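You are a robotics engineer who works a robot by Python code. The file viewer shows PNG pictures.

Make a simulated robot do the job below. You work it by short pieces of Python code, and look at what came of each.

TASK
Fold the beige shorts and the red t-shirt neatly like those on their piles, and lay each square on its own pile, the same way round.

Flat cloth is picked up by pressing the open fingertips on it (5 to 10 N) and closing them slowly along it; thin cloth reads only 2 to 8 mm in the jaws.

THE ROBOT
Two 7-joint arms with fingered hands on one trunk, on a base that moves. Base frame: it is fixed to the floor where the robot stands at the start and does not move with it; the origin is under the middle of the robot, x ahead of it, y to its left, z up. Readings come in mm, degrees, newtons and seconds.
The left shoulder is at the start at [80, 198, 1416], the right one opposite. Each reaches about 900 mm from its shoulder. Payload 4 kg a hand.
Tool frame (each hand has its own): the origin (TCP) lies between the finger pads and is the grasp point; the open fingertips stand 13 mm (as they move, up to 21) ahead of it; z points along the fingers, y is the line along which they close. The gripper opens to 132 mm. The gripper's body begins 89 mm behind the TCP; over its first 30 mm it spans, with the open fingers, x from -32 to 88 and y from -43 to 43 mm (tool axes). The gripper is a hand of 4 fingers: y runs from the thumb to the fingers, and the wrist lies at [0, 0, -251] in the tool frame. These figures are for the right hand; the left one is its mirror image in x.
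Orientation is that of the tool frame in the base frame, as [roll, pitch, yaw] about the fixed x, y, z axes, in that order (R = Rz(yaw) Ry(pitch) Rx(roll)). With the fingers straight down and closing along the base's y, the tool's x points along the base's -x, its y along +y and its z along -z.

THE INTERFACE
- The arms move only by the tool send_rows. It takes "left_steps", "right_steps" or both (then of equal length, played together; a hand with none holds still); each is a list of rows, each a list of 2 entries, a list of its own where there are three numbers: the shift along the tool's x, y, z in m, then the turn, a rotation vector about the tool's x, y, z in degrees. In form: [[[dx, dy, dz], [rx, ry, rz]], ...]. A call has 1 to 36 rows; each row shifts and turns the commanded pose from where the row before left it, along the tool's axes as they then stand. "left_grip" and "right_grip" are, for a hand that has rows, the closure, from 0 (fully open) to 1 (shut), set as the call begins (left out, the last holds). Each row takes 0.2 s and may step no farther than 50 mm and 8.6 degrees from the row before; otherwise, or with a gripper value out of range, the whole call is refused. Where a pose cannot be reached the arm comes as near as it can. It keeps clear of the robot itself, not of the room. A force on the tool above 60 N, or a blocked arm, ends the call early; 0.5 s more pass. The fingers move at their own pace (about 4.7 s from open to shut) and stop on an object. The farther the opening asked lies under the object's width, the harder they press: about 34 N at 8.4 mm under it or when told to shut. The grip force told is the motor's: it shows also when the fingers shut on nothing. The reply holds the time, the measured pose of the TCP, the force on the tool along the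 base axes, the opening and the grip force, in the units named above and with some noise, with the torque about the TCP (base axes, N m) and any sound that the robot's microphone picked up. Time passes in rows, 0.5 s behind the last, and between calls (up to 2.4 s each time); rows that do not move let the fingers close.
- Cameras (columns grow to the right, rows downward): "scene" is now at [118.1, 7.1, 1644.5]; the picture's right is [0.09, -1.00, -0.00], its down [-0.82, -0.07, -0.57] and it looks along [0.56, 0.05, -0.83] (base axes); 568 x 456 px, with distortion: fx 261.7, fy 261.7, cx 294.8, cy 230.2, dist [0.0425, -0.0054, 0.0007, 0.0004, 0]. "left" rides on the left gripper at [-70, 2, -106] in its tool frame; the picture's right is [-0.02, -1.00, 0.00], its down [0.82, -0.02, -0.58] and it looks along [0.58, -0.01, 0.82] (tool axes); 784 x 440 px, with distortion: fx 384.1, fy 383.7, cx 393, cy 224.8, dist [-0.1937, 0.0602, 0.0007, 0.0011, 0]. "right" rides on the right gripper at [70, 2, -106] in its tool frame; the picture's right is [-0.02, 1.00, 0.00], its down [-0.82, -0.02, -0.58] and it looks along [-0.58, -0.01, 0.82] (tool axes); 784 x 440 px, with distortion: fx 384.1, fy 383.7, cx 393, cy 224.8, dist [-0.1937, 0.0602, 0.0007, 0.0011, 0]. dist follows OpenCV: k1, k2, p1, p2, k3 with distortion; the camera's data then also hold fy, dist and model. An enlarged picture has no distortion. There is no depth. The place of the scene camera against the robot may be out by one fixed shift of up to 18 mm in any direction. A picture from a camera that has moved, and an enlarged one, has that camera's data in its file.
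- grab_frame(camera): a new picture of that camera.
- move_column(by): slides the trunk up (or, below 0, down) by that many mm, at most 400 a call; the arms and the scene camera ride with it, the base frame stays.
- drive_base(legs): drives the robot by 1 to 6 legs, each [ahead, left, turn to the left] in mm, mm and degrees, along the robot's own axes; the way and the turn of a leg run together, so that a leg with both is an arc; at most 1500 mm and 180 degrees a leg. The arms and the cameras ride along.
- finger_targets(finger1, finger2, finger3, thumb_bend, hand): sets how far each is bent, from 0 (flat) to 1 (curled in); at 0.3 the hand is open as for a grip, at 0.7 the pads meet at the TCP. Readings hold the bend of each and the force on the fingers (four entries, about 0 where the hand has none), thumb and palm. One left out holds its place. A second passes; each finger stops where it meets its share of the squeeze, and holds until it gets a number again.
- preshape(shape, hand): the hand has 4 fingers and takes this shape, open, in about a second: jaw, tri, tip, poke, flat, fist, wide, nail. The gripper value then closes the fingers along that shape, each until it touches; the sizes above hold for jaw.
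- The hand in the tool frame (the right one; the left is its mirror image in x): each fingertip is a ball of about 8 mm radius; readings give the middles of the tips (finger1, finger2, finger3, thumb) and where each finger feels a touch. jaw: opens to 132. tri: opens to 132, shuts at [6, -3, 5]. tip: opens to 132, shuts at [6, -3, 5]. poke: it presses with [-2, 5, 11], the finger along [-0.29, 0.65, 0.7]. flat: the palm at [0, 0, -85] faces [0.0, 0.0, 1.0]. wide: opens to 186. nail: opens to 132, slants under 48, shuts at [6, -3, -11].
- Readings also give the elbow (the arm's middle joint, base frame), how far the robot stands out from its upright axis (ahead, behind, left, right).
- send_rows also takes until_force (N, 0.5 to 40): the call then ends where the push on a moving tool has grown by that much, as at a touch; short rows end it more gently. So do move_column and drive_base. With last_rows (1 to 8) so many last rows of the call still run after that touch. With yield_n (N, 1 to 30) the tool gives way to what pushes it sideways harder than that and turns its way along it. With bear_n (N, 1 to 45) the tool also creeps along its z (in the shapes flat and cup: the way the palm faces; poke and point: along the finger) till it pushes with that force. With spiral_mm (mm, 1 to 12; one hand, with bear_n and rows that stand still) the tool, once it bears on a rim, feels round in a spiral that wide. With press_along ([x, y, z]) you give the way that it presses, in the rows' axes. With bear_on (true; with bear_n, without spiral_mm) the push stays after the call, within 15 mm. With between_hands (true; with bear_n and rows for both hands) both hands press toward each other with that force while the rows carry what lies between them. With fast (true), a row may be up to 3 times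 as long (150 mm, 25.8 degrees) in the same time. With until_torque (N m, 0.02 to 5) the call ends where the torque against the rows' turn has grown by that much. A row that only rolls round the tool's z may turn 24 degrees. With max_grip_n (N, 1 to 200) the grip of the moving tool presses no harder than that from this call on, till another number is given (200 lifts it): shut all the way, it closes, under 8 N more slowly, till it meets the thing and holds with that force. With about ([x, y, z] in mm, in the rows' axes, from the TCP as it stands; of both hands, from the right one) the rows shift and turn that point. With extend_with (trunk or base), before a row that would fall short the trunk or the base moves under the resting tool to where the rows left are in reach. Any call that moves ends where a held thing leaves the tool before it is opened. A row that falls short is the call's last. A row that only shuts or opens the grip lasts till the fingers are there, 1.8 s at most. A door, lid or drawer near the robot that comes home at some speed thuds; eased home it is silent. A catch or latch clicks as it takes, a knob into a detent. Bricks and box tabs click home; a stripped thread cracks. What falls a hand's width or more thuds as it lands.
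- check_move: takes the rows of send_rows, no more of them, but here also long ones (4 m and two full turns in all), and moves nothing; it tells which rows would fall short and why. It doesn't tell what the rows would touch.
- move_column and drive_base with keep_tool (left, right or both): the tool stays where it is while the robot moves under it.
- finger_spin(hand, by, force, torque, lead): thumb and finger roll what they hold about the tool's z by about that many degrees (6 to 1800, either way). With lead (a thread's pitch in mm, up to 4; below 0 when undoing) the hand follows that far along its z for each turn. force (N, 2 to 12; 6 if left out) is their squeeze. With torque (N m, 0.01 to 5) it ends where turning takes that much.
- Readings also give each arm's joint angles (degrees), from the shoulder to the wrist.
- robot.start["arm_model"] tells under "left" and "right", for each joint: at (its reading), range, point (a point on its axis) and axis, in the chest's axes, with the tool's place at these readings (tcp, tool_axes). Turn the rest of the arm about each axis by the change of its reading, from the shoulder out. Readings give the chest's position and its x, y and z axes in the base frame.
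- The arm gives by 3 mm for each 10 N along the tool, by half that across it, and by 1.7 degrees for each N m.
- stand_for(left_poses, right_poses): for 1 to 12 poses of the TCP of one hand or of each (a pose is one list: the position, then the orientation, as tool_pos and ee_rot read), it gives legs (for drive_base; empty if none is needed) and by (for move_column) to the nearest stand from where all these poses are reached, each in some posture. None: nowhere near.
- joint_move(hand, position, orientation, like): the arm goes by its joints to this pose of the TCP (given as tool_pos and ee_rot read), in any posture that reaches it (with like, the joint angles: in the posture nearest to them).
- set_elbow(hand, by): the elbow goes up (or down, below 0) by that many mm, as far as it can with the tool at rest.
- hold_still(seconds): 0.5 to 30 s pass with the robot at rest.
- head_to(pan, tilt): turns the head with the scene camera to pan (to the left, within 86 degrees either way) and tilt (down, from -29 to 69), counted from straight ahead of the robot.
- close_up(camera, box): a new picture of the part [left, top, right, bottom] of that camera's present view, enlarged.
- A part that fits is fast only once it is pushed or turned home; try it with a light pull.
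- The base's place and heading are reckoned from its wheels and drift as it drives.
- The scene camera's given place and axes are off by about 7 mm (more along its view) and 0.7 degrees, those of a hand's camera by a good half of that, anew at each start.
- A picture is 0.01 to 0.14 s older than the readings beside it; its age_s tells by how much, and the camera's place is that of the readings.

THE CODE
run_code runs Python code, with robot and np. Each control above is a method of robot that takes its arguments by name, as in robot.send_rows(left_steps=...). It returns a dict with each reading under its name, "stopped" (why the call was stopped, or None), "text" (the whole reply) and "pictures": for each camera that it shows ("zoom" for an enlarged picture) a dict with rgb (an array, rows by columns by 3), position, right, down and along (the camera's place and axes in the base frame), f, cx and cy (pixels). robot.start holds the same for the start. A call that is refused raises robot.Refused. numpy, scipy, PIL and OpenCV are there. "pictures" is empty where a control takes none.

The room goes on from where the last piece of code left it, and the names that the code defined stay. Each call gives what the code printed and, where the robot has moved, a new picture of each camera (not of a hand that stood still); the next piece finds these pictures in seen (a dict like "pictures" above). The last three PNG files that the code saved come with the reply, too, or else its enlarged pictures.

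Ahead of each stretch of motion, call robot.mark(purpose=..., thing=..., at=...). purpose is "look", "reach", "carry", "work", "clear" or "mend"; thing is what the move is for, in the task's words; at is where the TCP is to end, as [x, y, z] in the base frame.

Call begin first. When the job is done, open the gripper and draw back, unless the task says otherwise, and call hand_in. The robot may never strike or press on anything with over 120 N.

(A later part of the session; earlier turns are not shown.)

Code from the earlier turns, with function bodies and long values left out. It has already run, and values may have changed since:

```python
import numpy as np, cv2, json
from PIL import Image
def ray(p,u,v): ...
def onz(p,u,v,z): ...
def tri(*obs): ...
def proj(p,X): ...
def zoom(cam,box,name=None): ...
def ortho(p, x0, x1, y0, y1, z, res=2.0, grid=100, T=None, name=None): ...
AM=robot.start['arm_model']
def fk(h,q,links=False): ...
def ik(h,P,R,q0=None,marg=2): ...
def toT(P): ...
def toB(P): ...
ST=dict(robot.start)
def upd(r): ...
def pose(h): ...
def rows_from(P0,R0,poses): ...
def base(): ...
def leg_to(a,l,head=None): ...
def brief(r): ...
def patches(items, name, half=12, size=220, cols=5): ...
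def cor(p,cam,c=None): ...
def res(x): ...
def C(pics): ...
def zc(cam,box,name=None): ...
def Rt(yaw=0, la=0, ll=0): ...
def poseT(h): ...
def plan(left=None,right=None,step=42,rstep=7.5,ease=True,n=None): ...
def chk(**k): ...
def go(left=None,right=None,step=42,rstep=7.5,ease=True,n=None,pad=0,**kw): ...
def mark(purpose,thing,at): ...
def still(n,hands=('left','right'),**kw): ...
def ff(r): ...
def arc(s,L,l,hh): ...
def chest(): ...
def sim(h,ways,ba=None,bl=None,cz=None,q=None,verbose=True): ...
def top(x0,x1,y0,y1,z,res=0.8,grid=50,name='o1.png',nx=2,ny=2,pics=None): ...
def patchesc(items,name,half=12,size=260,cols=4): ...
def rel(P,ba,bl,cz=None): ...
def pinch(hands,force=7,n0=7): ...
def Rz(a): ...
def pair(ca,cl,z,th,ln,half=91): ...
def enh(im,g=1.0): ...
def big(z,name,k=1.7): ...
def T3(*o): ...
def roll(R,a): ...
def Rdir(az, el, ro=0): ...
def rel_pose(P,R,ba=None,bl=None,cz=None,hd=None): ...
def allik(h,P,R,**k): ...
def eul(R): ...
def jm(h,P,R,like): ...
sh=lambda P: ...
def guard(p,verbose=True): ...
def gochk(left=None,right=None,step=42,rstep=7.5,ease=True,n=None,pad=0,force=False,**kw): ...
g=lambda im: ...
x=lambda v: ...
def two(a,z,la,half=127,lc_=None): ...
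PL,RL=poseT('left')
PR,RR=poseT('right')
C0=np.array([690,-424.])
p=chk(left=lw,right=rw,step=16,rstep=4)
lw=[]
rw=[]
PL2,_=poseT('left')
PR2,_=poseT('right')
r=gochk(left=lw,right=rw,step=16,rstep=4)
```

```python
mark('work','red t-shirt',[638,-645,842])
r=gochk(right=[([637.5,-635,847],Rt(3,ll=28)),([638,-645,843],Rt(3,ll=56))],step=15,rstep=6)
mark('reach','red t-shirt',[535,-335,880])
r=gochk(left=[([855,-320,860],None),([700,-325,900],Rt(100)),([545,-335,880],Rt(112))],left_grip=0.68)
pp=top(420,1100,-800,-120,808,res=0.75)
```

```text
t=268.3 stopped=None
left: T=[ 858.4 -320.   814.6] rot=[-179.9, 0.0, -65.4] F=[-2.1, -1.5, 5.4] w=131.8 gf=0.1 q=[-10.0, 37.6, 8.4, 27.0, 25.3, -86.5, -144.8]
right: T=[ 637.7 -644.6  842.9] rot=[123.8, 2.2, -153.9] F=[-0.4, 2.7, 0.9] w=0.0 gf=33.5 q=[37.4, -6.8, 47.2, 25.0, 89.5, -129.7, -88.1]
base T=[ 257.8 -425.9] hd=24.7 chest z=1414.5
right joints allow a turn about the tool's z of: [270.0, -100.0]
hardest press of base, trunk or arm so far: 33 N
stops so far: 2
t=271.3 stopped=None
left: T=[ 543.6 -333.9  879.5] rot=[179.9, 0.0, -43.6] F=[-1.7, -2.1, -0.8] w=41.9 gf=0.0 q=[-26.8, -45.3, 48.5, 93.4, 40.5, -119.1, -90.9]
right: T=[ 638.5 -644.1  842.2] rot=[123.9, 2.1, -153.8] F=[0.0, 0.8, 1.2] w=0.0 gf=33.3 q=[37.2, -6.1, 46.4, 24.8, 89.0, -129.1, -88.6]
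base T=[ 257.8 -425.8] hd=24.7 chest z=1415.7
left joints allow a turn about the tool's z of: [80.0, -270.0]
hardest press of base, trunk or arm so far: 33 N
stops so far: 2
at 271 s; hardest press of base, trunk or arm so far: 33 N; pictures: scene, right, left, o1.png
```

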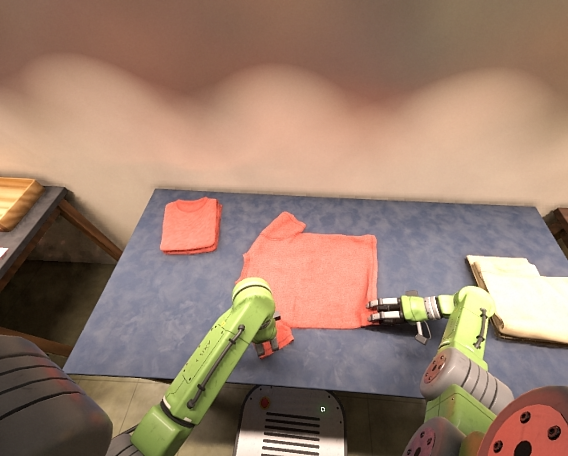

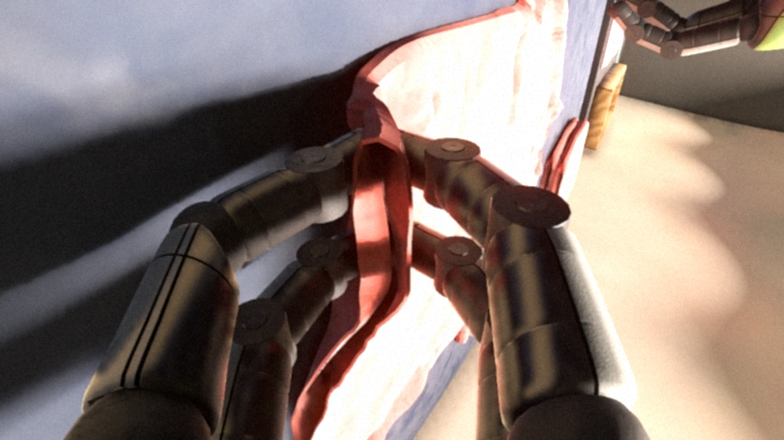

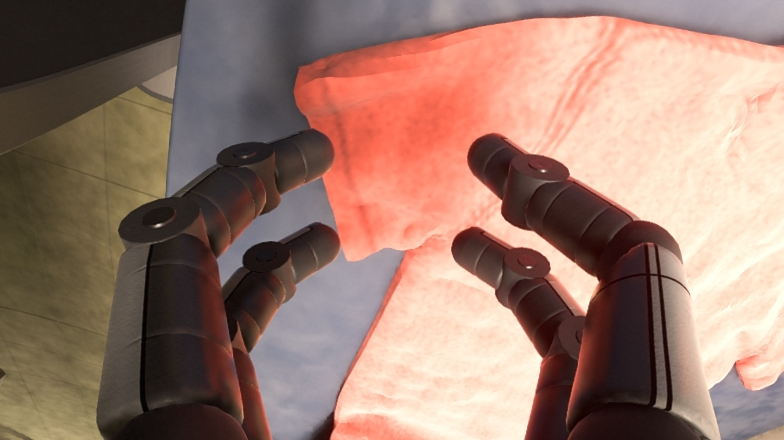

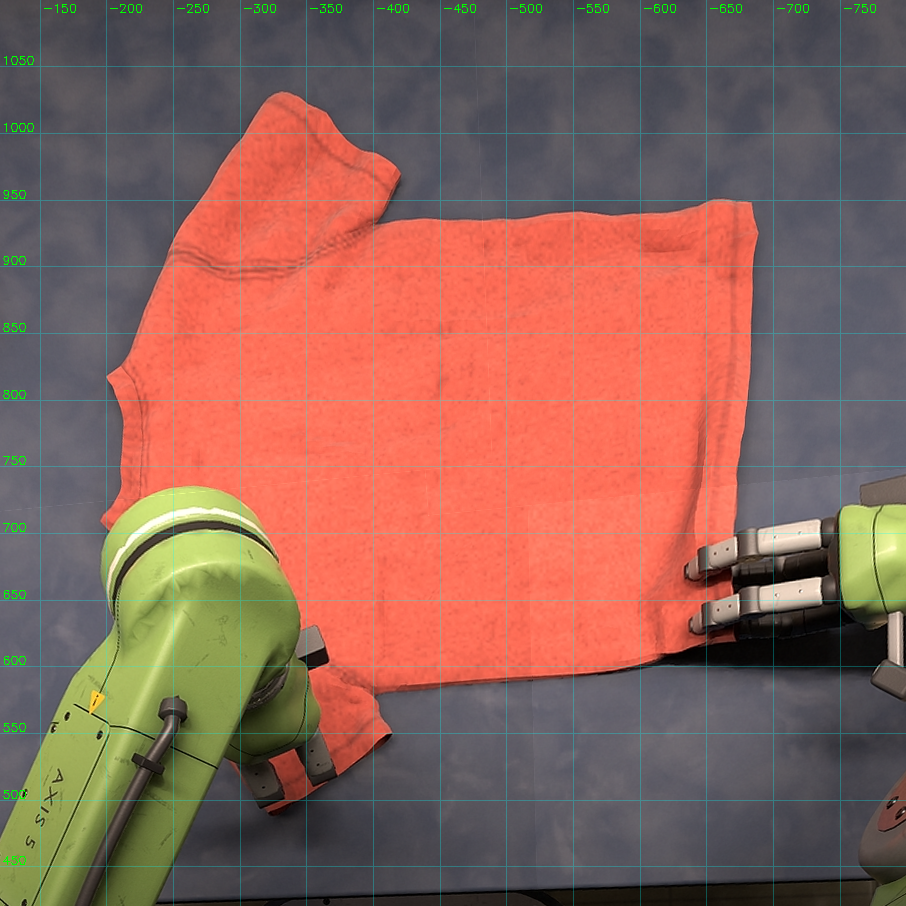

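```python
mark('reach','red t-shirt',[536,-343,816])
r=gochk(left=[([536,-343,820],Rt(118))],step=22)
r=still(8,('left',),bear_n=7)
if r['left_contact_force'][2]<4.5: r=still(5,('left',),bear_n=7)
P,R=poseT('left');n_=np.array([np.cos(np.radians(28)),np.sin(np.radians(28)),0])
r=go(left=[(P+17*n_,None)],n=9,ease=False,pad=1,left_grip=1,bear_n=7)
if r['left_gripper_force']<20: r=still(2,('left',))
_=zc('left',[270,60,520,290],'za.png')
```

```text
t=272.6 stopped=None
left: T=[ 535.8 -343.7  819.2] rot=[179.6, 0.2, -37.6] F=[-0.2, -0.8, 1.3] w=41.9 gf=0.1 q=[-29.8, -40.4, 41.1, 86.7, 33.9, -106.3, -88.7]
right: T=[ 638.4 -644.2  842.2] rot=[123.9, 2.1, -153.8] F=[0.0, 0.8, 1.1] w=0.0 gf=33.6 q=[37.2, -6.1, 46.4, 24.8, 89.0, -129.0, -88.6]
base T=[ 257.8 -425.8] hd=24.7 chest z=1415.7
left joints allow a turn about the tool's z of: [80.0, -260.0]
hardest press of base, trunk or arm so far: 33 N
stops so far: 2
t=274.7 stopped=None
left: T=[ 536.4 -343.6  815.9] rot=[179.7, 0.1, -37.6] F=[-0.2, -0.8, 7.0] w=43.7 gf=0.0 q=[-29.6, -40.0, 40.6, 86.4, 33.6, -105.5, -89.3]
right: T=[ 638.1 -644.3  842.2] rot=[123.9, 2.2, -153.8] F=[0.2, 0.8, 1.2] w=0.0 gf=34.6 q=[37.2, -6.1, 46.4, 24.8, 89.0, -129.0, -88.6]
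base T=[ 257.8 -425.8] hd=24.7 chest z=1415.7
left joints allow a turn about the tool's z of: [80.0, -270.0]
hardest press of base, trunk or arm so far: 33 N
stops so far: 2
t=277.2 stopped=None
left: T=[ 551.9 -335.9  816.3] rot=[179.7, 0.0, -37.6] F=[-1.5, -2.0, 5.7] w=0.0 gf=34.1 q=[-26.2, -38.2, 40.6, 85.1, 33.9, -106.1, -92.4]
right: T=[ 638.6 -644.3  842.1] rot=[123.9, 2.1, -153.8] F=[0.2, 2.1, 0.8] w=0.0 gf=34.1 q=[37.2, -6.1, 46.4, 24.8, 89.0, -129.1, -88.6]
base T=[ 257.8 -425.8] hd=24.7 chest z=1415.7
left joints allow a turn about the tool's z of: [80.0, -270.0]
hardest press of base, trunk or arm so far: 33 N
stops so far: 2
at 277 s; hardest press of base, trunk or arm so far: 33 N; pictures: scene, left, za.png
```

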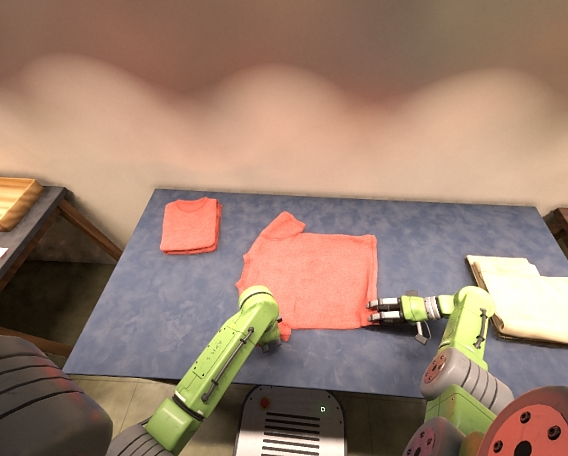

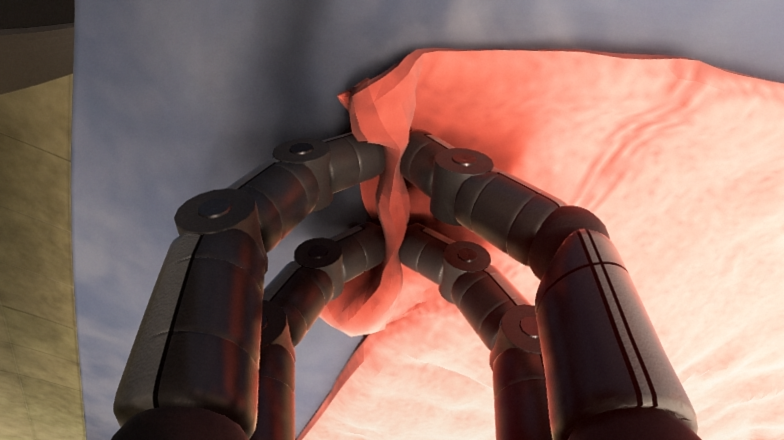

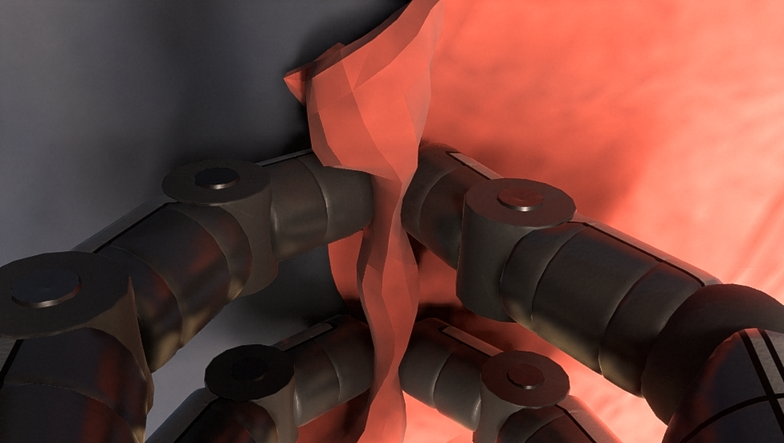

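```python
RR=Rt(3,ll=56)
lw=[([562,-335,850],Rt(114)),([605,-333,893],Rt(104)),([665,-331,912],Rt(93,la=-5)),([720,-329,885],Rt(83,la=-14)),([760,-327,845],Rt(75,la=-21))]
rw=[([641,-645,850],roll(RR,18)),([656,-645,860],roll(RR,52)),([676,-645,865],roll(RR,92)),([696,-644,858],roll(RR,135)),([712,-643,848],roll(RR,175))]
mark('work','red t-shirt',lw[-1][0])
r=gochk(left=lw,right=rw,step=18,rstep=7.5)
pp=top(520,1100,-800,-120,815,res=0.7)
```

```text
t=283.4 stopped=None
left: T=[ 759.5 -326.7  842.1] rot=[160.1, -5.3, -79.5] F=[-1.9, -0.1, -0.4] w=0.0 gf=34.1 q=[-10.9, 29.4, 16.3, 32.5, 45.9, -121.8, -142.3]
right: T=[ 713.5 -642.9  848.3] rot=[-124.2, -7.2, 28.7] F=[0.9, 2.0, -0.3] w=0.0 gf=34.2 q=[31.5, 14.4, 41.4, 1.1, 83.0, -113.6, 74.7]
base T=[ 257.8 -425.8] hd=24.7 chest z=1414.1
left joints allow a turn about the tool's z of: [30.0, -320.0]
right joints allow a turn about the tool's z of: [90.0, -260.0]
hardest press of base, trunk or arm so far: 33 N
stops so far: 2
at 283 s; hardest press of base, trunk or arm so far: 33 N; pictures: scene, right, left, o1.png
```

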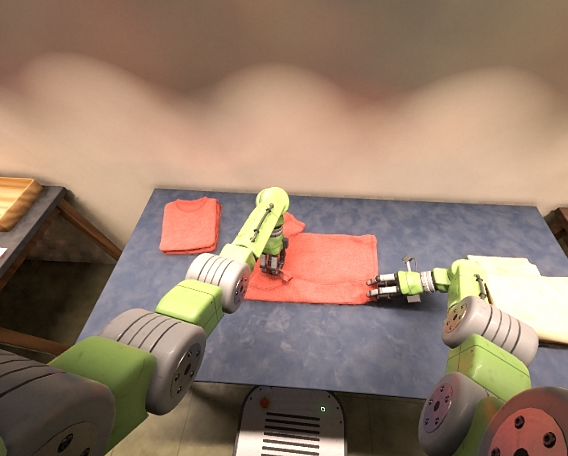

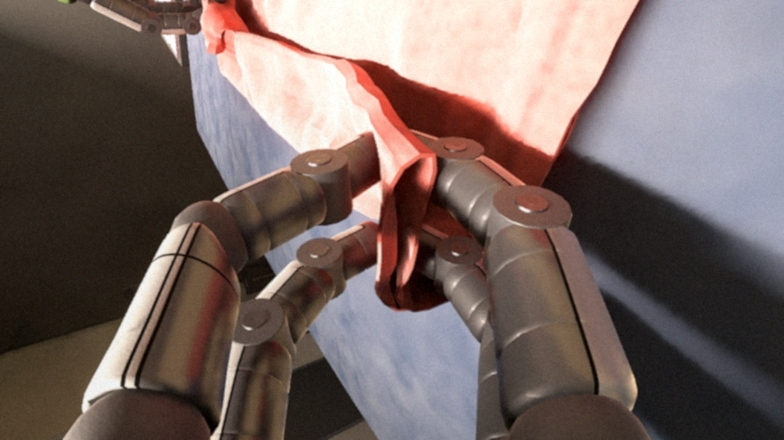

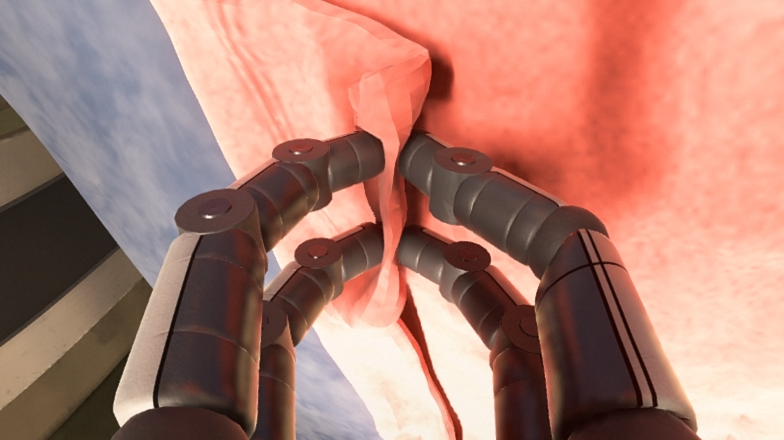

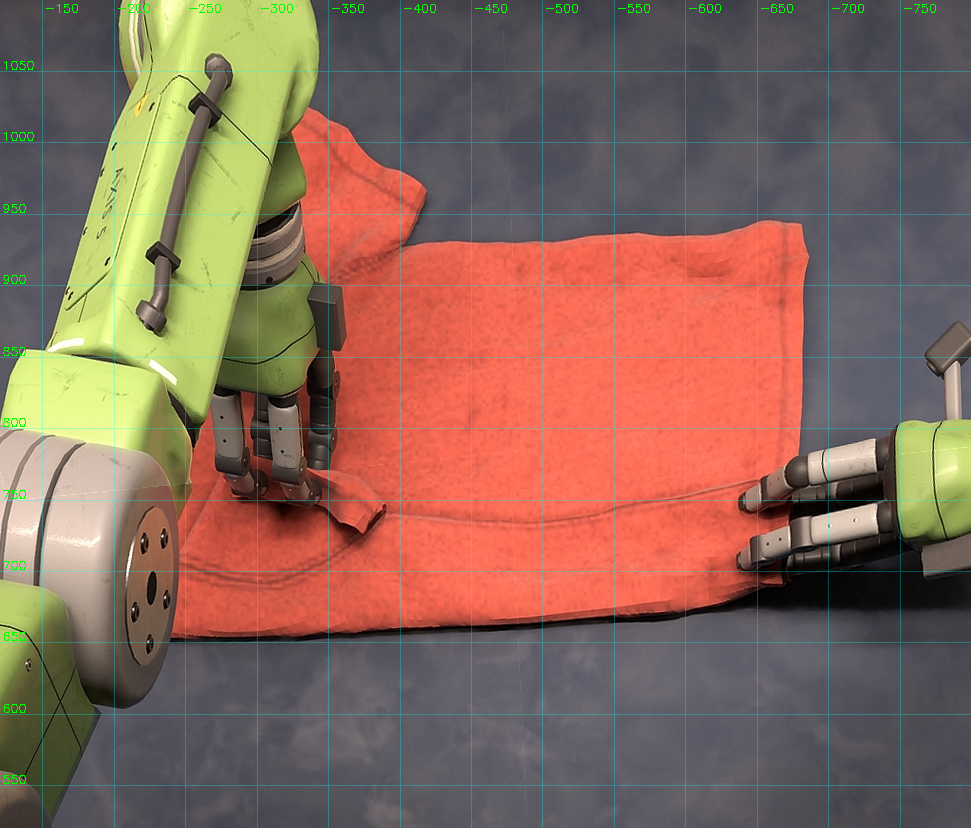

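```python
r=gochk(left=[([774,-326,843],None)],step=10)
mark('clear','red t-shirt',[800,-322,850])
r=go(left=[([795,-321,848],None)],n=8,ease=False,pad=1,left_grip=0.6)
pp=top(520,1100,-800,-120,815,res=0.7)
```

```text
t=284.6 stopped=None
left: T=[ 773.7 -324.9  842.4] rot=[159.5, -5.4, -79.4] F=[-0.1, -1.8, -1.7] w=0.0 gf=34.4 q=[-10.4, 37.7, 9.6, 27.5, 43.2, -117.3, -145.5]
right: T=[ 713.4 -642.8  848.2] rot=[-124.2, -7.2, 28.7] F=[1.0, 1.9, -0.2] w=0.0 gf=33.9 q=[31.5, 14.3, 41.5, 1.1, 83.0, -113.6, 74.7]
base T=[ 257.8 -425.8] hd=24.7 chest z=1414.1
left joints allow a turn about the tool's z of: [20.0, -320.0]
hardest press of base, trunk or arm so far: 33 N
stops so far: 2
t=286.9 stopped=None
left: T=[ 795.8 -322.1  847.9] rot=[159.6, -5.4, -79.5] F=[-1.0, 0.2, -1.3] w=53.6 gf=0.0 q=[-9.7, 56.9, -8.7, 18.5, 37.1, -105.8, -152.6]
right: T=[ 713.2 -642.9  848.2] rot=[-124.2, -7.2, 28.7] F=[1.0, 1.9, -0.3] w=0.0 gf=34.6 q=[31.5, 14.3, 41.6, 1.1, 83.0, -113.6, 74.7]
base T=[ 257.8 -425.8] hd=24.7 chest z=1414.1
left joints allow a turn about the tool's z of: [20.0, -320.0]
hardest press of base, trunk or arm so far: 33 N
stops so far: 2
at 287 s; hardest press of base, trunk or arm so far: 33 N; pictures: scene, left, o1.png
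```

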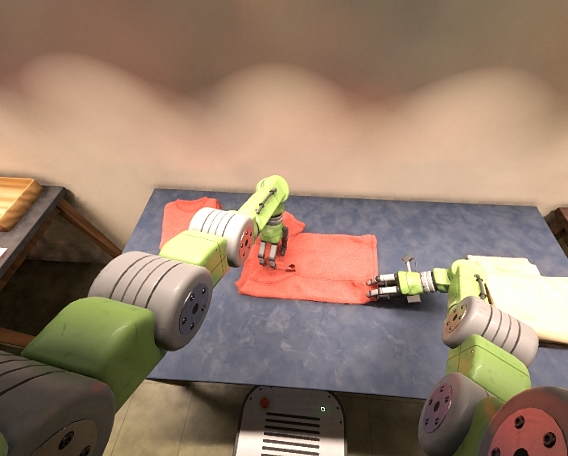

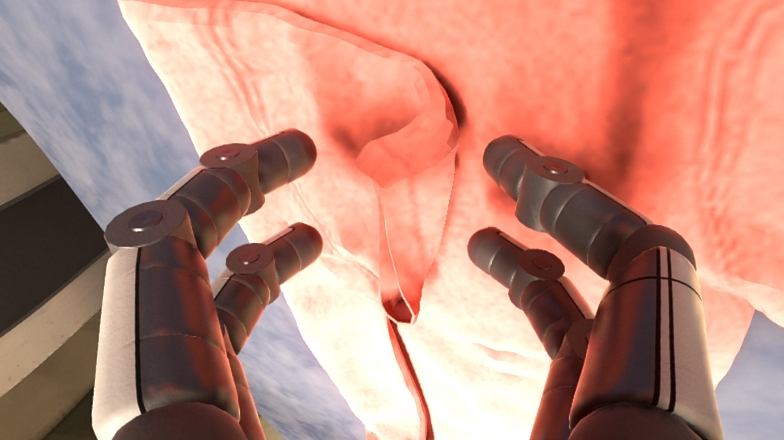

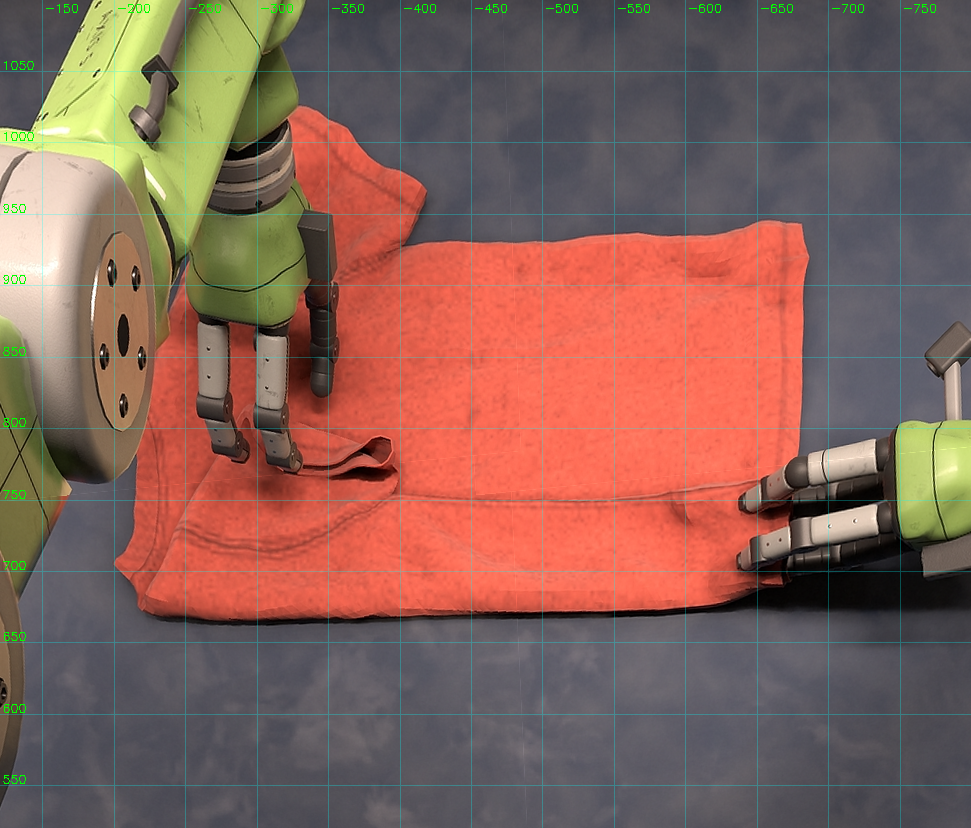

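```python
mark('work','red t-shirt',[875,-322,838])
r=gochk(left=[([785,-338,846],Rt(76,la=2)),([792,-340,835],Rt(76,la=8)),([862,-330,834],None),([875,-328,880],None)],step=16)
mark('clear','red t-shirt',[713,-740,900])
r=still(2,('right',),right_grip=0.86)
r=gochk(right=[([713,-690,852],None),([713,-715,900],roll(Rt(3,ll=45),170))],step=20)
pp=top(520,1100,-800,-120,815,res=0.7)
```

```text
t=289.9 stopped=None
left: T=[ 873.5 -327.9  880.7] rot=[-172.2, 2.0, -79.5] F=[0.2, -2.1, -0.6] w=53.3 gf=0.0 q=[-11.3, 25.9, 11.2, 55.7, 30.1, -102.1, -151.0]
right: T=[ 713.4 -642.8  848.2] rot=[-124.2, -7.2, 28.7] F=[1.2, 2.9, 0.1] w=0.0 gf=33.9 q=[31.5, 14.8, 40.7, 1.3, 82.9, -113.4, 74.5]
base T=[ 257.8 -425.8] hd=24.7 chest z=1415.6
left joints allow a turn about the tool's z of: [20.0, -320.0]
hardest press of base, trunk or arm so far: 33 N
stops so far: 2
t=291.1 stopped=None
left: T=[ 873.6 -327.8  881. ] rot=[-172.2, 2.1, -79.5] F=[0.2, -2.1, -0.6] w=53.3 gf=0.1 q=[-11.3, 26.0, 11.2, 55.6, 30.1, -102.2, -151.0]
right: T=[ 713.4 -642.8  848.2] rot=[-124.2, -7.1, 28.7] F=[1.2, 2.9, 0.1] w=17.7 gf=0.1 q=[31.5, 14.7, 40.8, 1.2, 82.8, -113.4, 74.5]
base T=[ 257.8 -425.8] hd=24.7 chest z=1415.6
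right joints allow a turn about the tool's z of: [90.0, -270.0]
hardest press of base, trunk or arm so far: 33 N
stops so far: 2
t=293.0 stopped=None
left: T=[ 873.5 -327.7  880.9] rot=[-172.2, 2.0, -79.5] F=[-0.4, -1.5, 0.7] w=53.3 gf=0.1 q=[-11.3, 24.1, 15.7, 53.0, 30.1, -102.2, -151.0]
right: T=[ 712.7 -715.2  900.3] rot=[-135.9, -9.0, 33.8] F=[0.4, 3.4, -0.5] w=17.4 gf=0.1 q=[35.7, 3.6, 54.1, 19.1, 83.5, -130.5, 88.9]
base T=[ 257.8 -425.8] hd=24.7 chest z=1411.5
right joints allow a turn about the tool's z of: [90.0, -280.0]
hardest press of base, trunk or arm so far: 33 N
stops so far: 2
at 293 s; hardest press of base, trunk or arm so far: 33 N; pictures: scene, right, left, o1.png
```

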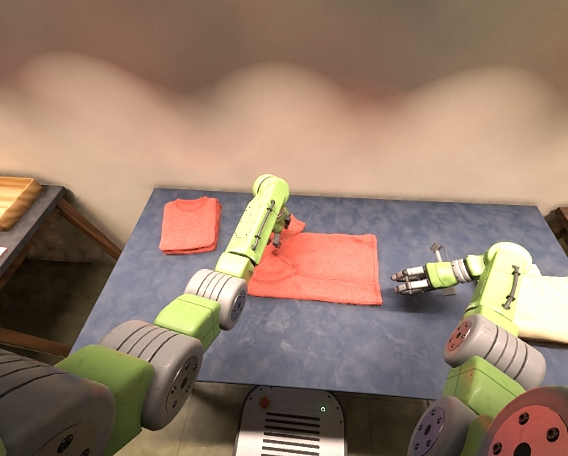

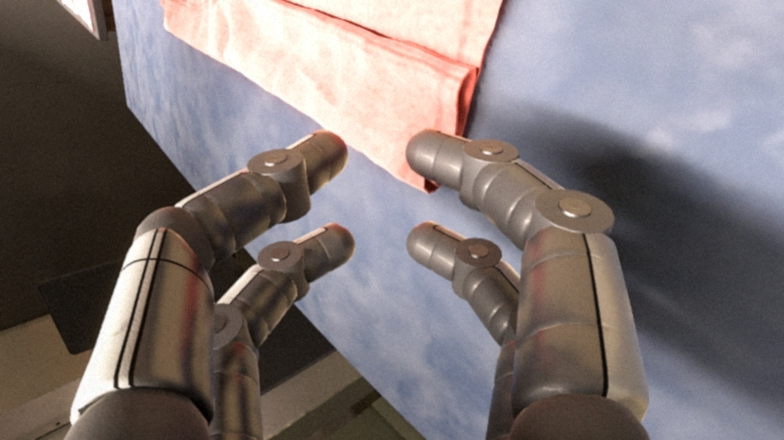

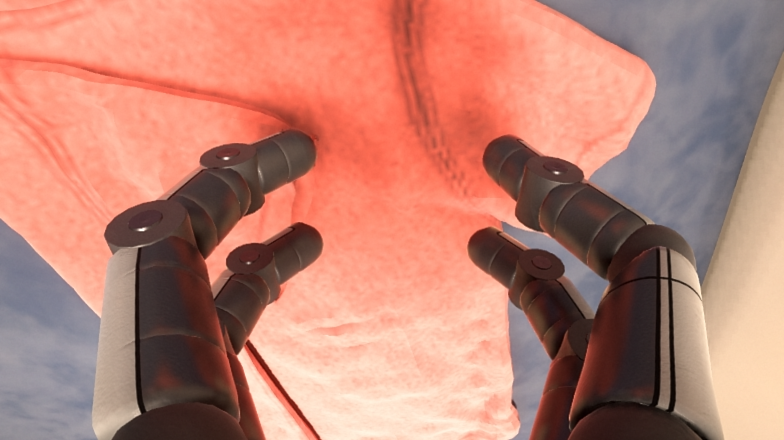

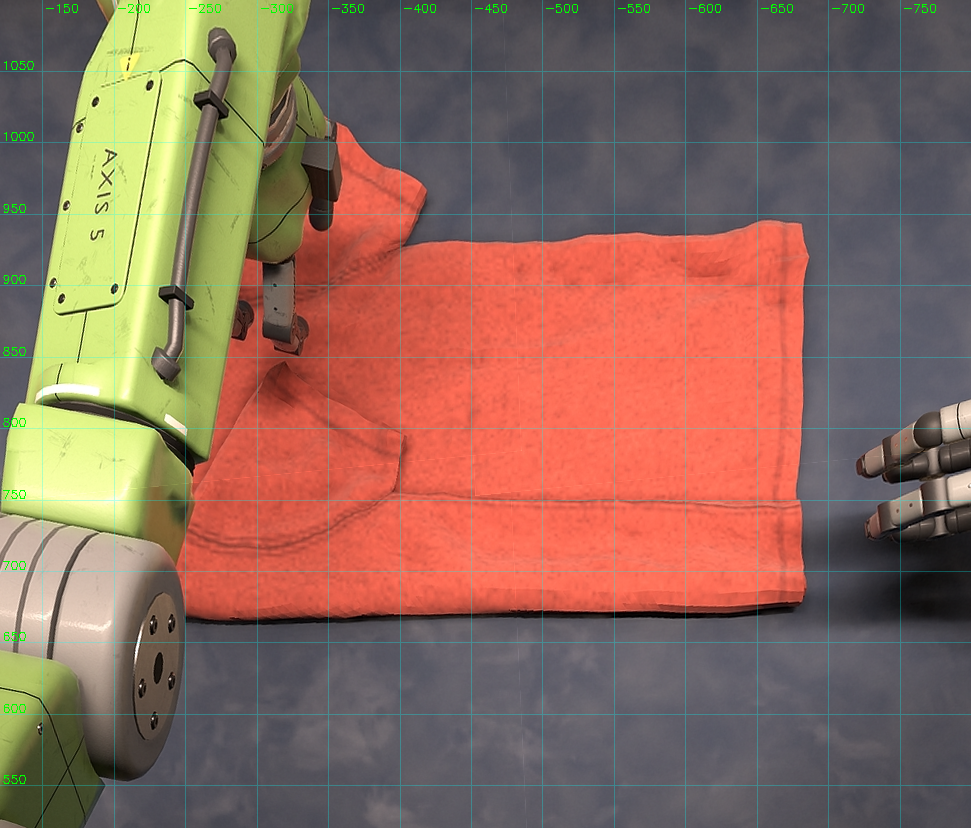

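```python
sc=robot.grab_frame(camera='scene')['pictures']['scene']
Image.fromarray(cv2.resize(sc['rgb'],None,fx=2,fy=2,interpolation=cv2.INTER_CUBIC)).save('s.png')
pics=top(600,1100,-780,-120,805,res=0.7)
print({k:v for k,v in ST.items() if k not in('text','pictures')})
```

```text
{'stopped': None, 'time_s': 293.0, 'left_tool_pos': [930.9, 62.4, 880.9], 'left_ee_rot': [-172.2, 2.0, -79.5], 'left_contact_force': [-0.4, -1.5, 0.7], 'left_ft_torque': [0.15, -0.09, 0.16], 'left_grip_width': 53.3, 'left_gripper_force': 0.1, 'left_shape': 'jaw', 'left_bend': [0.54, 0.54, 0.54, 0.54], 'left_finger forces': [0.0, 0.0, 0.0, 0.1, 0.0, 0.1], 'left_fingertips': [[-17.9, 33.9, 4.7], [18.2, 34.7, 5.6], [18.4, -34.3, 5.2], [-17.9, -34.6, 4.9]], 'left_joint angles': [-11.3, 24.1, 15.7, 53.0, 30.1, -102.2, -151.0], 'left_elbow': [598.0, -23.0, 1152.0], 'right_tool_pos': [944.5, -356.9, 900.3], 'right_ee_rot': [-135.9, -9.0, 33.8], 'right_contact_force': [0.4, 3.4, -0.5], 'right_ft_torque': [-0.31, 0.13, 0.1], 'right_grip_width': 17.4, 'right_gripper_force': 0.1, 'right_shape': 'jaw', 'right_bend': [0.64, 0.64, 0.64, 0.65], 'right_finger forces': [0.1, 0.1, 0.1, 0.0, 0.0, 0.0], 'right_fingertips': [[17.9, 16.6, 6.2], [-18.1, 17.0, 4.9], [-17.6, -19.0, 4.5], [18.7, -17.4, 5.7]], 'right_joint angles': [35.7, 3.6, 54.1, 19.1, 83.5, -130.5, 88.9], 'right_elbow': [732.0, -462.0, 1185.0], 'trunk travel left (down, up)': [-824.0, 16.0], 'robot x, y, heading': [410.7, -281.3, 24.7], 'stands out': [690.0, 280.0, 280.0, 520.0], 'chest position': [412.2, -282.2, 1411.5], 'chest axes': [[0.9095, 0.4156, -0.0026], [-0.4156, 0.9095, 0.0008], [0.0027, 0.0003, 1.0]], 'head pan, tilt': [4.9, 55.5], 'arm_model': {'left': {'at': [-6.75, -34.13, 80.57, 62.22, 126.42, 139.51, -136.87], 'range': [[-107.0, 107.0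], [-66.0, 124.0], [-26.0, 95.0], [2.0, 147.0], [-164.0, 164.0], [-164.0, 164.0], [-172.0, 172.0]], 'point': [[78.1, 197.8, 100.2], [78.2, 197.8, 0.2], [-15.2, 208.8, -138.9], [130.5, 191.6, -228.4], [233.8, 179.4, -231.1], [428.9, 156.3, -164.5], [429.0, 156.3, -234.5]], 'axis': [[-0.0012, 0.0002, 1.0], [-0.1175, -0.9931, 0.0], [-0.1175, -0.9931, 0.0], [-0.1175, -0.9931, 0.0], [-0.9405, 0.1113, -0.3212], [-0.6322, 0.5925, 0.4993], [-0.0011, 0.0004, 1.0]], 'slides': [False, False, False, False, False, False, False], 'tcp': [429.2, 156.2, -415.8], 'tool_axes': [[-1.0, 0.0005, -0.0011], [0.0005, 1.0, -0.0004], [0.0011, -0.0004, -1.0]]}, 'right': {'at': [11.7, -39.88, 70.92, 82.57, 61.87, -150.07, -39.87], 'range': [[-107.0, 107.0], [-66.0, 124.0], [-26.0, 95.0], [2.0, 147.0], [-164.0, 164.0], [-164.0, 164.0], [-172.0, 172.0]], 'point': [[78.1, -197.3, 100.3], [78.2, -197.3, 0.3], [-27.0, -175.5, -128.7], [88.2, -199.3, -253.9], [189.9, -220.4, -247.7], [375.9, -258.9, -164.3], [376.1, -259.0, -234.3]], 'axis': [[0.0012, -0.0002, -1.0], [-0.2028, -0.9792, -0.0001], [-0.2028, -0.9792, -0.0001], [-0.2028, -0.9792, -0.0001], [0.8967, -0.1858, 0.4017], [0.6661, -0.5549, -0.4984], [0.0021, -0.0006, -1.0]], 'slides': [False, False, False, False, False, False, False], 'tcp': [376.5, -259.1, -415.7], 'tool_axes': [[-1.0, -0.0008, -0.0021], [-0.0008, 1.0, -0.0006], [0.0021, -0.0006, -1.0]]}}, "left joints allow a turn about the tool's z of": [20.0, -320.0], "right joints allow a turn about the tool's z of": [90.0, -280.0], 'left_mean force': [0.19, -2.04, -0.64], 'right_mean force': [1.13, 2.92, 0.14], 'left hand out of reach, approached as far as the arm can': 'row 9 (row 9: joint 3, 6 at its end (1 is at the shoulder); short by 4.0 mm and 0.0 degrees)', 'right hand out of reach, approached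 as far as the arm can': 'row 1', 'the right upper arm leant on something, up to 35 N': '', 'hardest press of base, trunk or arm so far': '33 N', 'stops so far': 2, 'stopped in row 22 (right hand)': "the arm was blocked (upper arm on the robot's body); the commanded pose is now the measured one", 'the right upper arm leant on something, up to 31 N': '', 'stopped in row 2 (right hand)': "the arm was blocked (upper arm on the robot's body); the commanded pose is now the measured one", 'the right upper arm leant on something, up to 9 N': ''}
at 293 s; hardest press of base, trunk or arm so far: 33 N; pictures: s.png, o1.png
```

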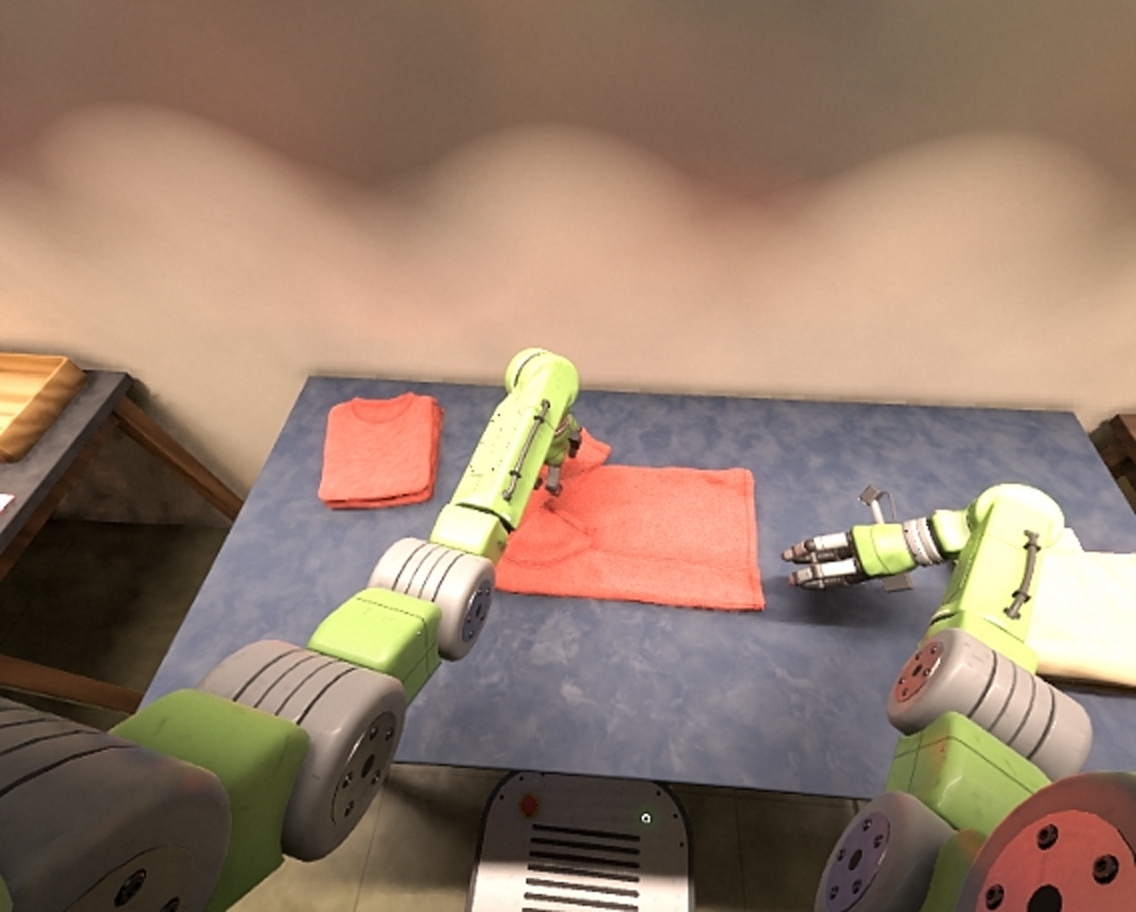

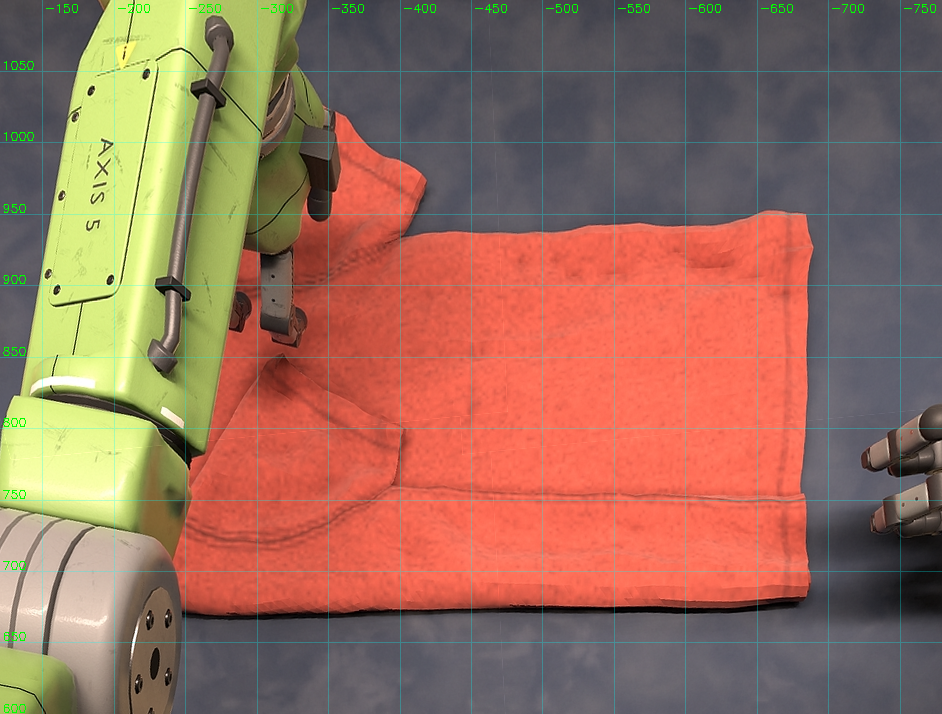

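```python
def Rl(yaw,lean): return Rz(yaw-90)@Rt(90,la=lean)
LW=[([975,-358,880],Rl(62,0)),([975,-358,816],Rl(62,0)),([960,-350,816],Rl(62,0)),([945,-351,850],Rl(65,8)),([910,-352,883],Rl(75,20)),([862,-352,897],Rl(88,33)),([812,-350,880],Rl(100,45)),([776,-346,848],Rl(108,54)),([750,-352,885],Rl(108,50))]
def RWf(s):
    f=lambda la:Rt(90*s,la=la)
    return [([912,-652,880],f(0)),([912,-652,816],f(0)),([896,-652,816],f(0)),([893,-652,826],f(8)),([886,-652,838],f(20)),([875,-652,846],f(33)),([862,-652,846],f(45)),([850,-652,842],f(55)),([825,-652,880],f(50))]
def evalp(h,W,ba,bl,cz,q,back=None):
    cp,cR=chest();rg=np.array(AM[h]['range']);worst=0;mm=999;dm=999;lo=9999;qs=[]
    for i,(P,R) in enumerate(W):
        c=toB([ba-(back[i] if back else 0),bl,cz])
        q,e=ik(h,cR.T@(toB(P)-c),cR.T@R,q,marg=1);pts=fk(h,q,True)[2]
        worst=max(worst,e);mm=min(mm,np.minimum(q-rg[:,0],rg[:,1]-q).min())
        x,y=pts[2][0],abs(pts[2][1]);dm=min(dm,np.hypot(max(x+70,0),max(y-147,0)))
        lo=min(lo,min((c+cR@pts[j])[2] for j in(3,4,5)));qs.append(q.round())
    return round(worst,1),round(mm),round(dm),round(lo),qs
ql=np.array(ST['left_joint angles']);qr=np.array(ST['right_joint angles'])
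for cz in(1410,1340,1270):
  for ba in(300,330,360,385):
    for bl in(-426,-480):
        a=evalp('left',LW,ba,bl,cz,ql)[:4]
        b=evalp('right',RWf(1),ba,bl,cz,np.array([0,10,30,50,60,-130,-130.]))[:4]
        c=evalp('right',RWf(-1),ba,bl,cz,np.array([0,10,30,50,60,-130,30.]))[:4]
        print(cz,ba,bl,'L',a,'R+',b,'R-',c)
```

```text
1410 300 -426 L (39.6, 1, 142, 996) R+ (11.7, 1, 133, 988) R- (0.0, 29, 95, 986)
1410 300 -480 L (39.6, 1, 136, 996) R+ (0.0, 12, 102, 986) R- (0.0, 29, 101, 986)
1410 330 -426 L (21.4, 1, 138, 996) R+ (12.3, 1, 120, 987) R- (0.0, 37, 80, 986)
1410 330 -480 L (23.0, 1, 130, 996) R+ (0.0, 12, 91, 986) R- (0.0, 37, 90, 986)
1410 360 -426 L (3.6, 1, 137, 996) R+ (13.0, 1, 106, 987) R- (0.0, 32, 67, 986)
1410 360 -480 L (8.4, 1, 127, 996) R+ (0.0, 13, 84, 986) R- (0.0, 32, 83, 986)
1410 385 -426 L (0.0, 5, 122, 996) R+ (13.6, 1, 96, 987) R- (0.0, 28, 57, 986)
1410 385 -480 L (0.0, 1, 111, 996) R+ (0.0, 14, 80, 986) R- (0.0, 28, 79, 986)
1340 300 -426 L (15.1, 1, 138, 978) R+ (7.8, 1, 112, 974) R- (0.0, 39, 83, 980)
1340 300 -480 L (14.2, 1, 132, 979) R+ (0.0, 12, 94, 980) R- (0.0, 38, 92, 981)
1340 330 -426 L (0.0, 5, 130, 983) R+ (9.0, 1, 96, 977) R- (0.0, 33, 69, 984)
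1340 330 -480 L (0.0, 2, 114, 988) R+ (0.0, 13, 84, 983) R- (0.0, 32, 82, 985)
1340 360 -426 L (0.0, 11, 123, 987) R+ (10.3, 1, 98, 982) R- (0.0, 27, 57, 986)
1340 360 -480 L (0.0, 7, 110, 994) R+ (0.0, 15, 78, 986) R- (0.0, 27, 77, 986)
1340 385 -426 L (0.0, 14, 118, 991) R+ (11.4, 1, 89, 988) R- (0.0, 23, 47, 986)
1340 385 -480 L (0.0, 10, 103, 996) R+ (0.0, 16, 76, 986) R- (0.0, 22, 75, 986)
1270 300 -426 L (0.0, 7, 131, 937) R+ (0.2, 1, 107, 926) R- (0.0, 26, 78, 938)
1270 300 -480 L (0.0, 5, 116, 941) R+ (0.0, 14, 90, 936) R- (0.0, 26, 87, 938)
1270 330 -426 L (0.0, 15, 127, 943) R+ (2.0, 1, 90, 929) R- (0.0, 21, 62, 942)
1270 330 -480 L (0.0, 11, 111, 947) R+ (0.0, 15, 80, 941) R- (0.0, 22, 77, 943)
1270 360 -426 L (0.0, 19, 118, 948) R+ (4.2, 1, 74, 935) R- (0.0, 18, 48, 949)
1270 360 -480 L (0.0, 15, 104, 954) R+ (0.0, 16, 74, 947) R- (0.0, 19, 73, 950)
1270 385 -426 L (0.0, 22, 114, 953) R+ (6.3, 1, 62, 940) R- (0.0, 14, 40, 954)
1270 385 -480 L (0.0, 17, 96, 961) R+ (0.0, 14, 73, 954) R- (0.0, 15, 72, 955)
at 293 s; hardest press of base, trunk or arm so far: 33 N; pictures: none, as the robot has not moved
```

```python
XW=[([765,-275,880],Rt(0)),([765,-275,820],Rt(0)),([765,-310,890],Rt(0)),([766,-380,955],Rt(0,ll=5)),([768,-450,975],Rt(0,ll=17)),([770,-550,925],Rt(0,ll=36)),([772,-610,852],Rt(0,ll=52))]
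for cz,ba,bl in((1410,380,-440),(1380,360,-440),(1350,345,-440),(1330,335,-435),(1300,320,-430)):
    a=evalp('left',LW,ba,bl,cz,ql);c=evalp('right',RWf(-1),ba,bl,cz,np.array([0,10,30,50,60,-130,30.]))
    x=evalp('right',XW,ba,bl,cz,np.array([0,10,30,50,60,-130,-60.]))
    print(cz,ba,bl,'L',a[:4],'R-',c[:4],'X',x[:4])
    print('   L',a[4][0],a[4][1],a[4][7],'R',c[4][1],c[4][7],'X',x[4][1],x[4][3],x[4][-1])
```

```text
1410 380 -440 L (0.0, 3, 120, 996) R- (0.0, 28, 62, 986) X (0.0, 30, 80, 1007)
   L [ -13.   30.   14.   46.   35. -109. -160.] [ -13.   39.    2.   35.   27.  -91. -169.] [-53. -25.   8.  96. -32. -81. -69.] R [   2.   11.   22.   54.   33. -105.   31.] [  5. -30.  12.  94.  17. -25.  -6.] X [ -50.   15.   24.   46.   31. -102.   -9.] [ -37.  -16.   55.   70.   54. -134.   -2.] [  29.  -10.   30.   59.   94. -132.  -68.]
1380 360 -440 L (0.0, 4, 122, 996) R- (0.0, 29, 65, 986) X (0.0, 24, 83, 1007)
   L [ -12.   34.   14.   44.   37. -112. -159.] [ -12.   43.    2.   34.   28.  -94. -168.] [-49. -25.  11. 100. -30. -81. -77.] R [   2.   13.   24.   53.   35. -109.   33.] [  4. -30.  15.  97.  16. -32.  -1.] X [ -48.   15.   27.   46.   34. -107.   -8.] [ -36.  -14.   60.   65.   58. -139.    0.] [  27.  -10.   36.   57.   98. -135.  -62.]
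1350 345 -440 L (0.0, 6, 125, 993) R- (0.0, 30, 67, 986) X (0.0, 20, 83, 1007)
   L [ -12.   37.   15.   42.   39. -116. -157.] [ -12.   45.    4.   33.   30.  -98. -166.] [-46. -26.  14. 103. -27. -83. -83.] R [   2.   15.   26.   52.   38. -114.   36.] [  4. -30.  18. 100.  16. -39.   3.] X [ -46.   16.   30.   46.   37. -112.   -7.] [ -34.  -12.   67.   59.   61. -143.    3.] [  26.  -11.   43.   55.  101. -138.  -57.]
1330 335 -435 L (0.0, 7, 127, 979) R- (0.0, 31, 67, 979) X (0.0, 17, 84, 1007)
   L [ -12.   41.   15.   40.   40. -118. -156.] [ -12.   47.    4.   32.   31. -100. -165.] [-45. -25.  16. 104. -25. -85. -86.] R [   2.   17.   27.   51.   39. -117.   37.] [  5. -29.  19. 102.  18. -43.   3.] X [ -45.   15.   34.   46.   38. -116.   -6.] [ -33.  -12.   71.   55.   63. -146.    3.] [  26.  -11.   48.   52.  103. -141.  -54.]
1300 320 -430 L (0.0, 8, 127, 959) R- (0.0, 28, 70, 958) X (0.0, 10, 86, 1004)
   L [ -12.   46.   15.   37.   41. -120. -155.] [ -12.   52.    3.   30.   32. -103. -164.] [-44. -24.  19. 106. -22. -88. -90.] R [   3.   20.   29.   49.   42. -122.   39.] [  6. -28.  22. 104.  20. -50.   5.] X [ -44.   15.   38.   44.   41. -121.   -5.] [ -31.  -10.   78.   48.   66. -149.    5.] [  26.  -11.   55.   47.  106. -143.  -50.]
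at 293 s; hardest press of base, trunk or arm so far: 33 N; pictures: none, as the robot has not moved
```

```python
mark('reach','red t-shirt',[970,-354,862])
r=robot.drive_base(legs=[leg_to(378,-442)]);brief(r)
lw=[([970,-354,862],Rl(68,0))]
rw=[([880,-680,890],roll(Rt(3,ll=20),125)),([912,-652,862],Rt(-90))]
sim('left',lw);sim('right',rw)
r=gochk(left=[([983,-348,873],Rl(72,4))]+lw,right=rw,left_grip=0.68,right_grip=0.73,rstep=7.5)
pp=top(600,1100,-780,-120,805,res=0.7)
```

```text
t=295.0 stopped=None
left: T=[ 997.1 -349.4  880.1] rot=[-172.3, 2.1, -79.9] F=[-1.4, -1.9, 0.8] w=53.3 gf=0.0 q=[-11.3, 24.0, 15.8, 53.1, 30.2, -102.3, -151.0]
right: T=[ 833.5 -735.4  899.4] rot=[-135.7, -8.9, 33.4] F=[0.4, 2.2, -0.2] w=17.4 gf=0.0 q=[35.7, 3.7, 54.1, 18.9, 83.6, -130.6, 88.9]
base T=[ 379.6 -440.4] hd=24.4 chest z=1411.4
hardest press of base, trunk or arm so far: 33 N
stops so far: 2
left [ 970 -354  862] err 0.0 q [ -12.   28.   13.   47.   34. -107. -156.] j3,j4,wrist [ 538. -264. 1263.] [ 673. -292. 1160.] [ 970. -354. 1113.]
right [ 880 -680  890] err 0.0 q [  16.   -5.   52.   44.   60. -119.   57.] j3,j4,wrist [ 445. -638. 1244.] [ 587. -680. 1156.] [ 880. -766. 1126.]
right [ 912 -652  862] err 0.0 q [   1.    2.   42.   47.   36. -110.   34.] j3,j4,wrist [ 464. -643. 1243.] [ 607. -645. 1147.] [ 912. -652. 1113.]
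t=298.2 stopped=None
left: T=[ 968.7 -352.9  862.6] rot=[-179.7, -0.1, -87.6] F=[-0.9, -1.8, 1.0] w=42.4 gf=0.0 q=[-11.5, 27.4, 13.9, 46.1, 33.4, -105.3, -156.9]
right: T=[ 911.5 -650.7  863.2] rot=[179.7, -0.1, 114.2] F=[0.6, 0.2, 1.0] w=33.0 gf=0.2 q=[1.0, 1.9, 41.1, 47.3, 35.3, -109.3, 34.1]
base T=[ 379.4 -440.4] hd=24.4 chest z=1416.6
left joints allow a turn about the tool's z of: [10.0, -330.0]
right joints allow a turn about the tool's z of: [140.0, -210.0]
hardest press of base, trunk or arm so far: 33 N
stops so far: 2
at 298 s; hardest press of base, trunk or arm so far: 33 N; pictures: scene, right, left, o1.png
```

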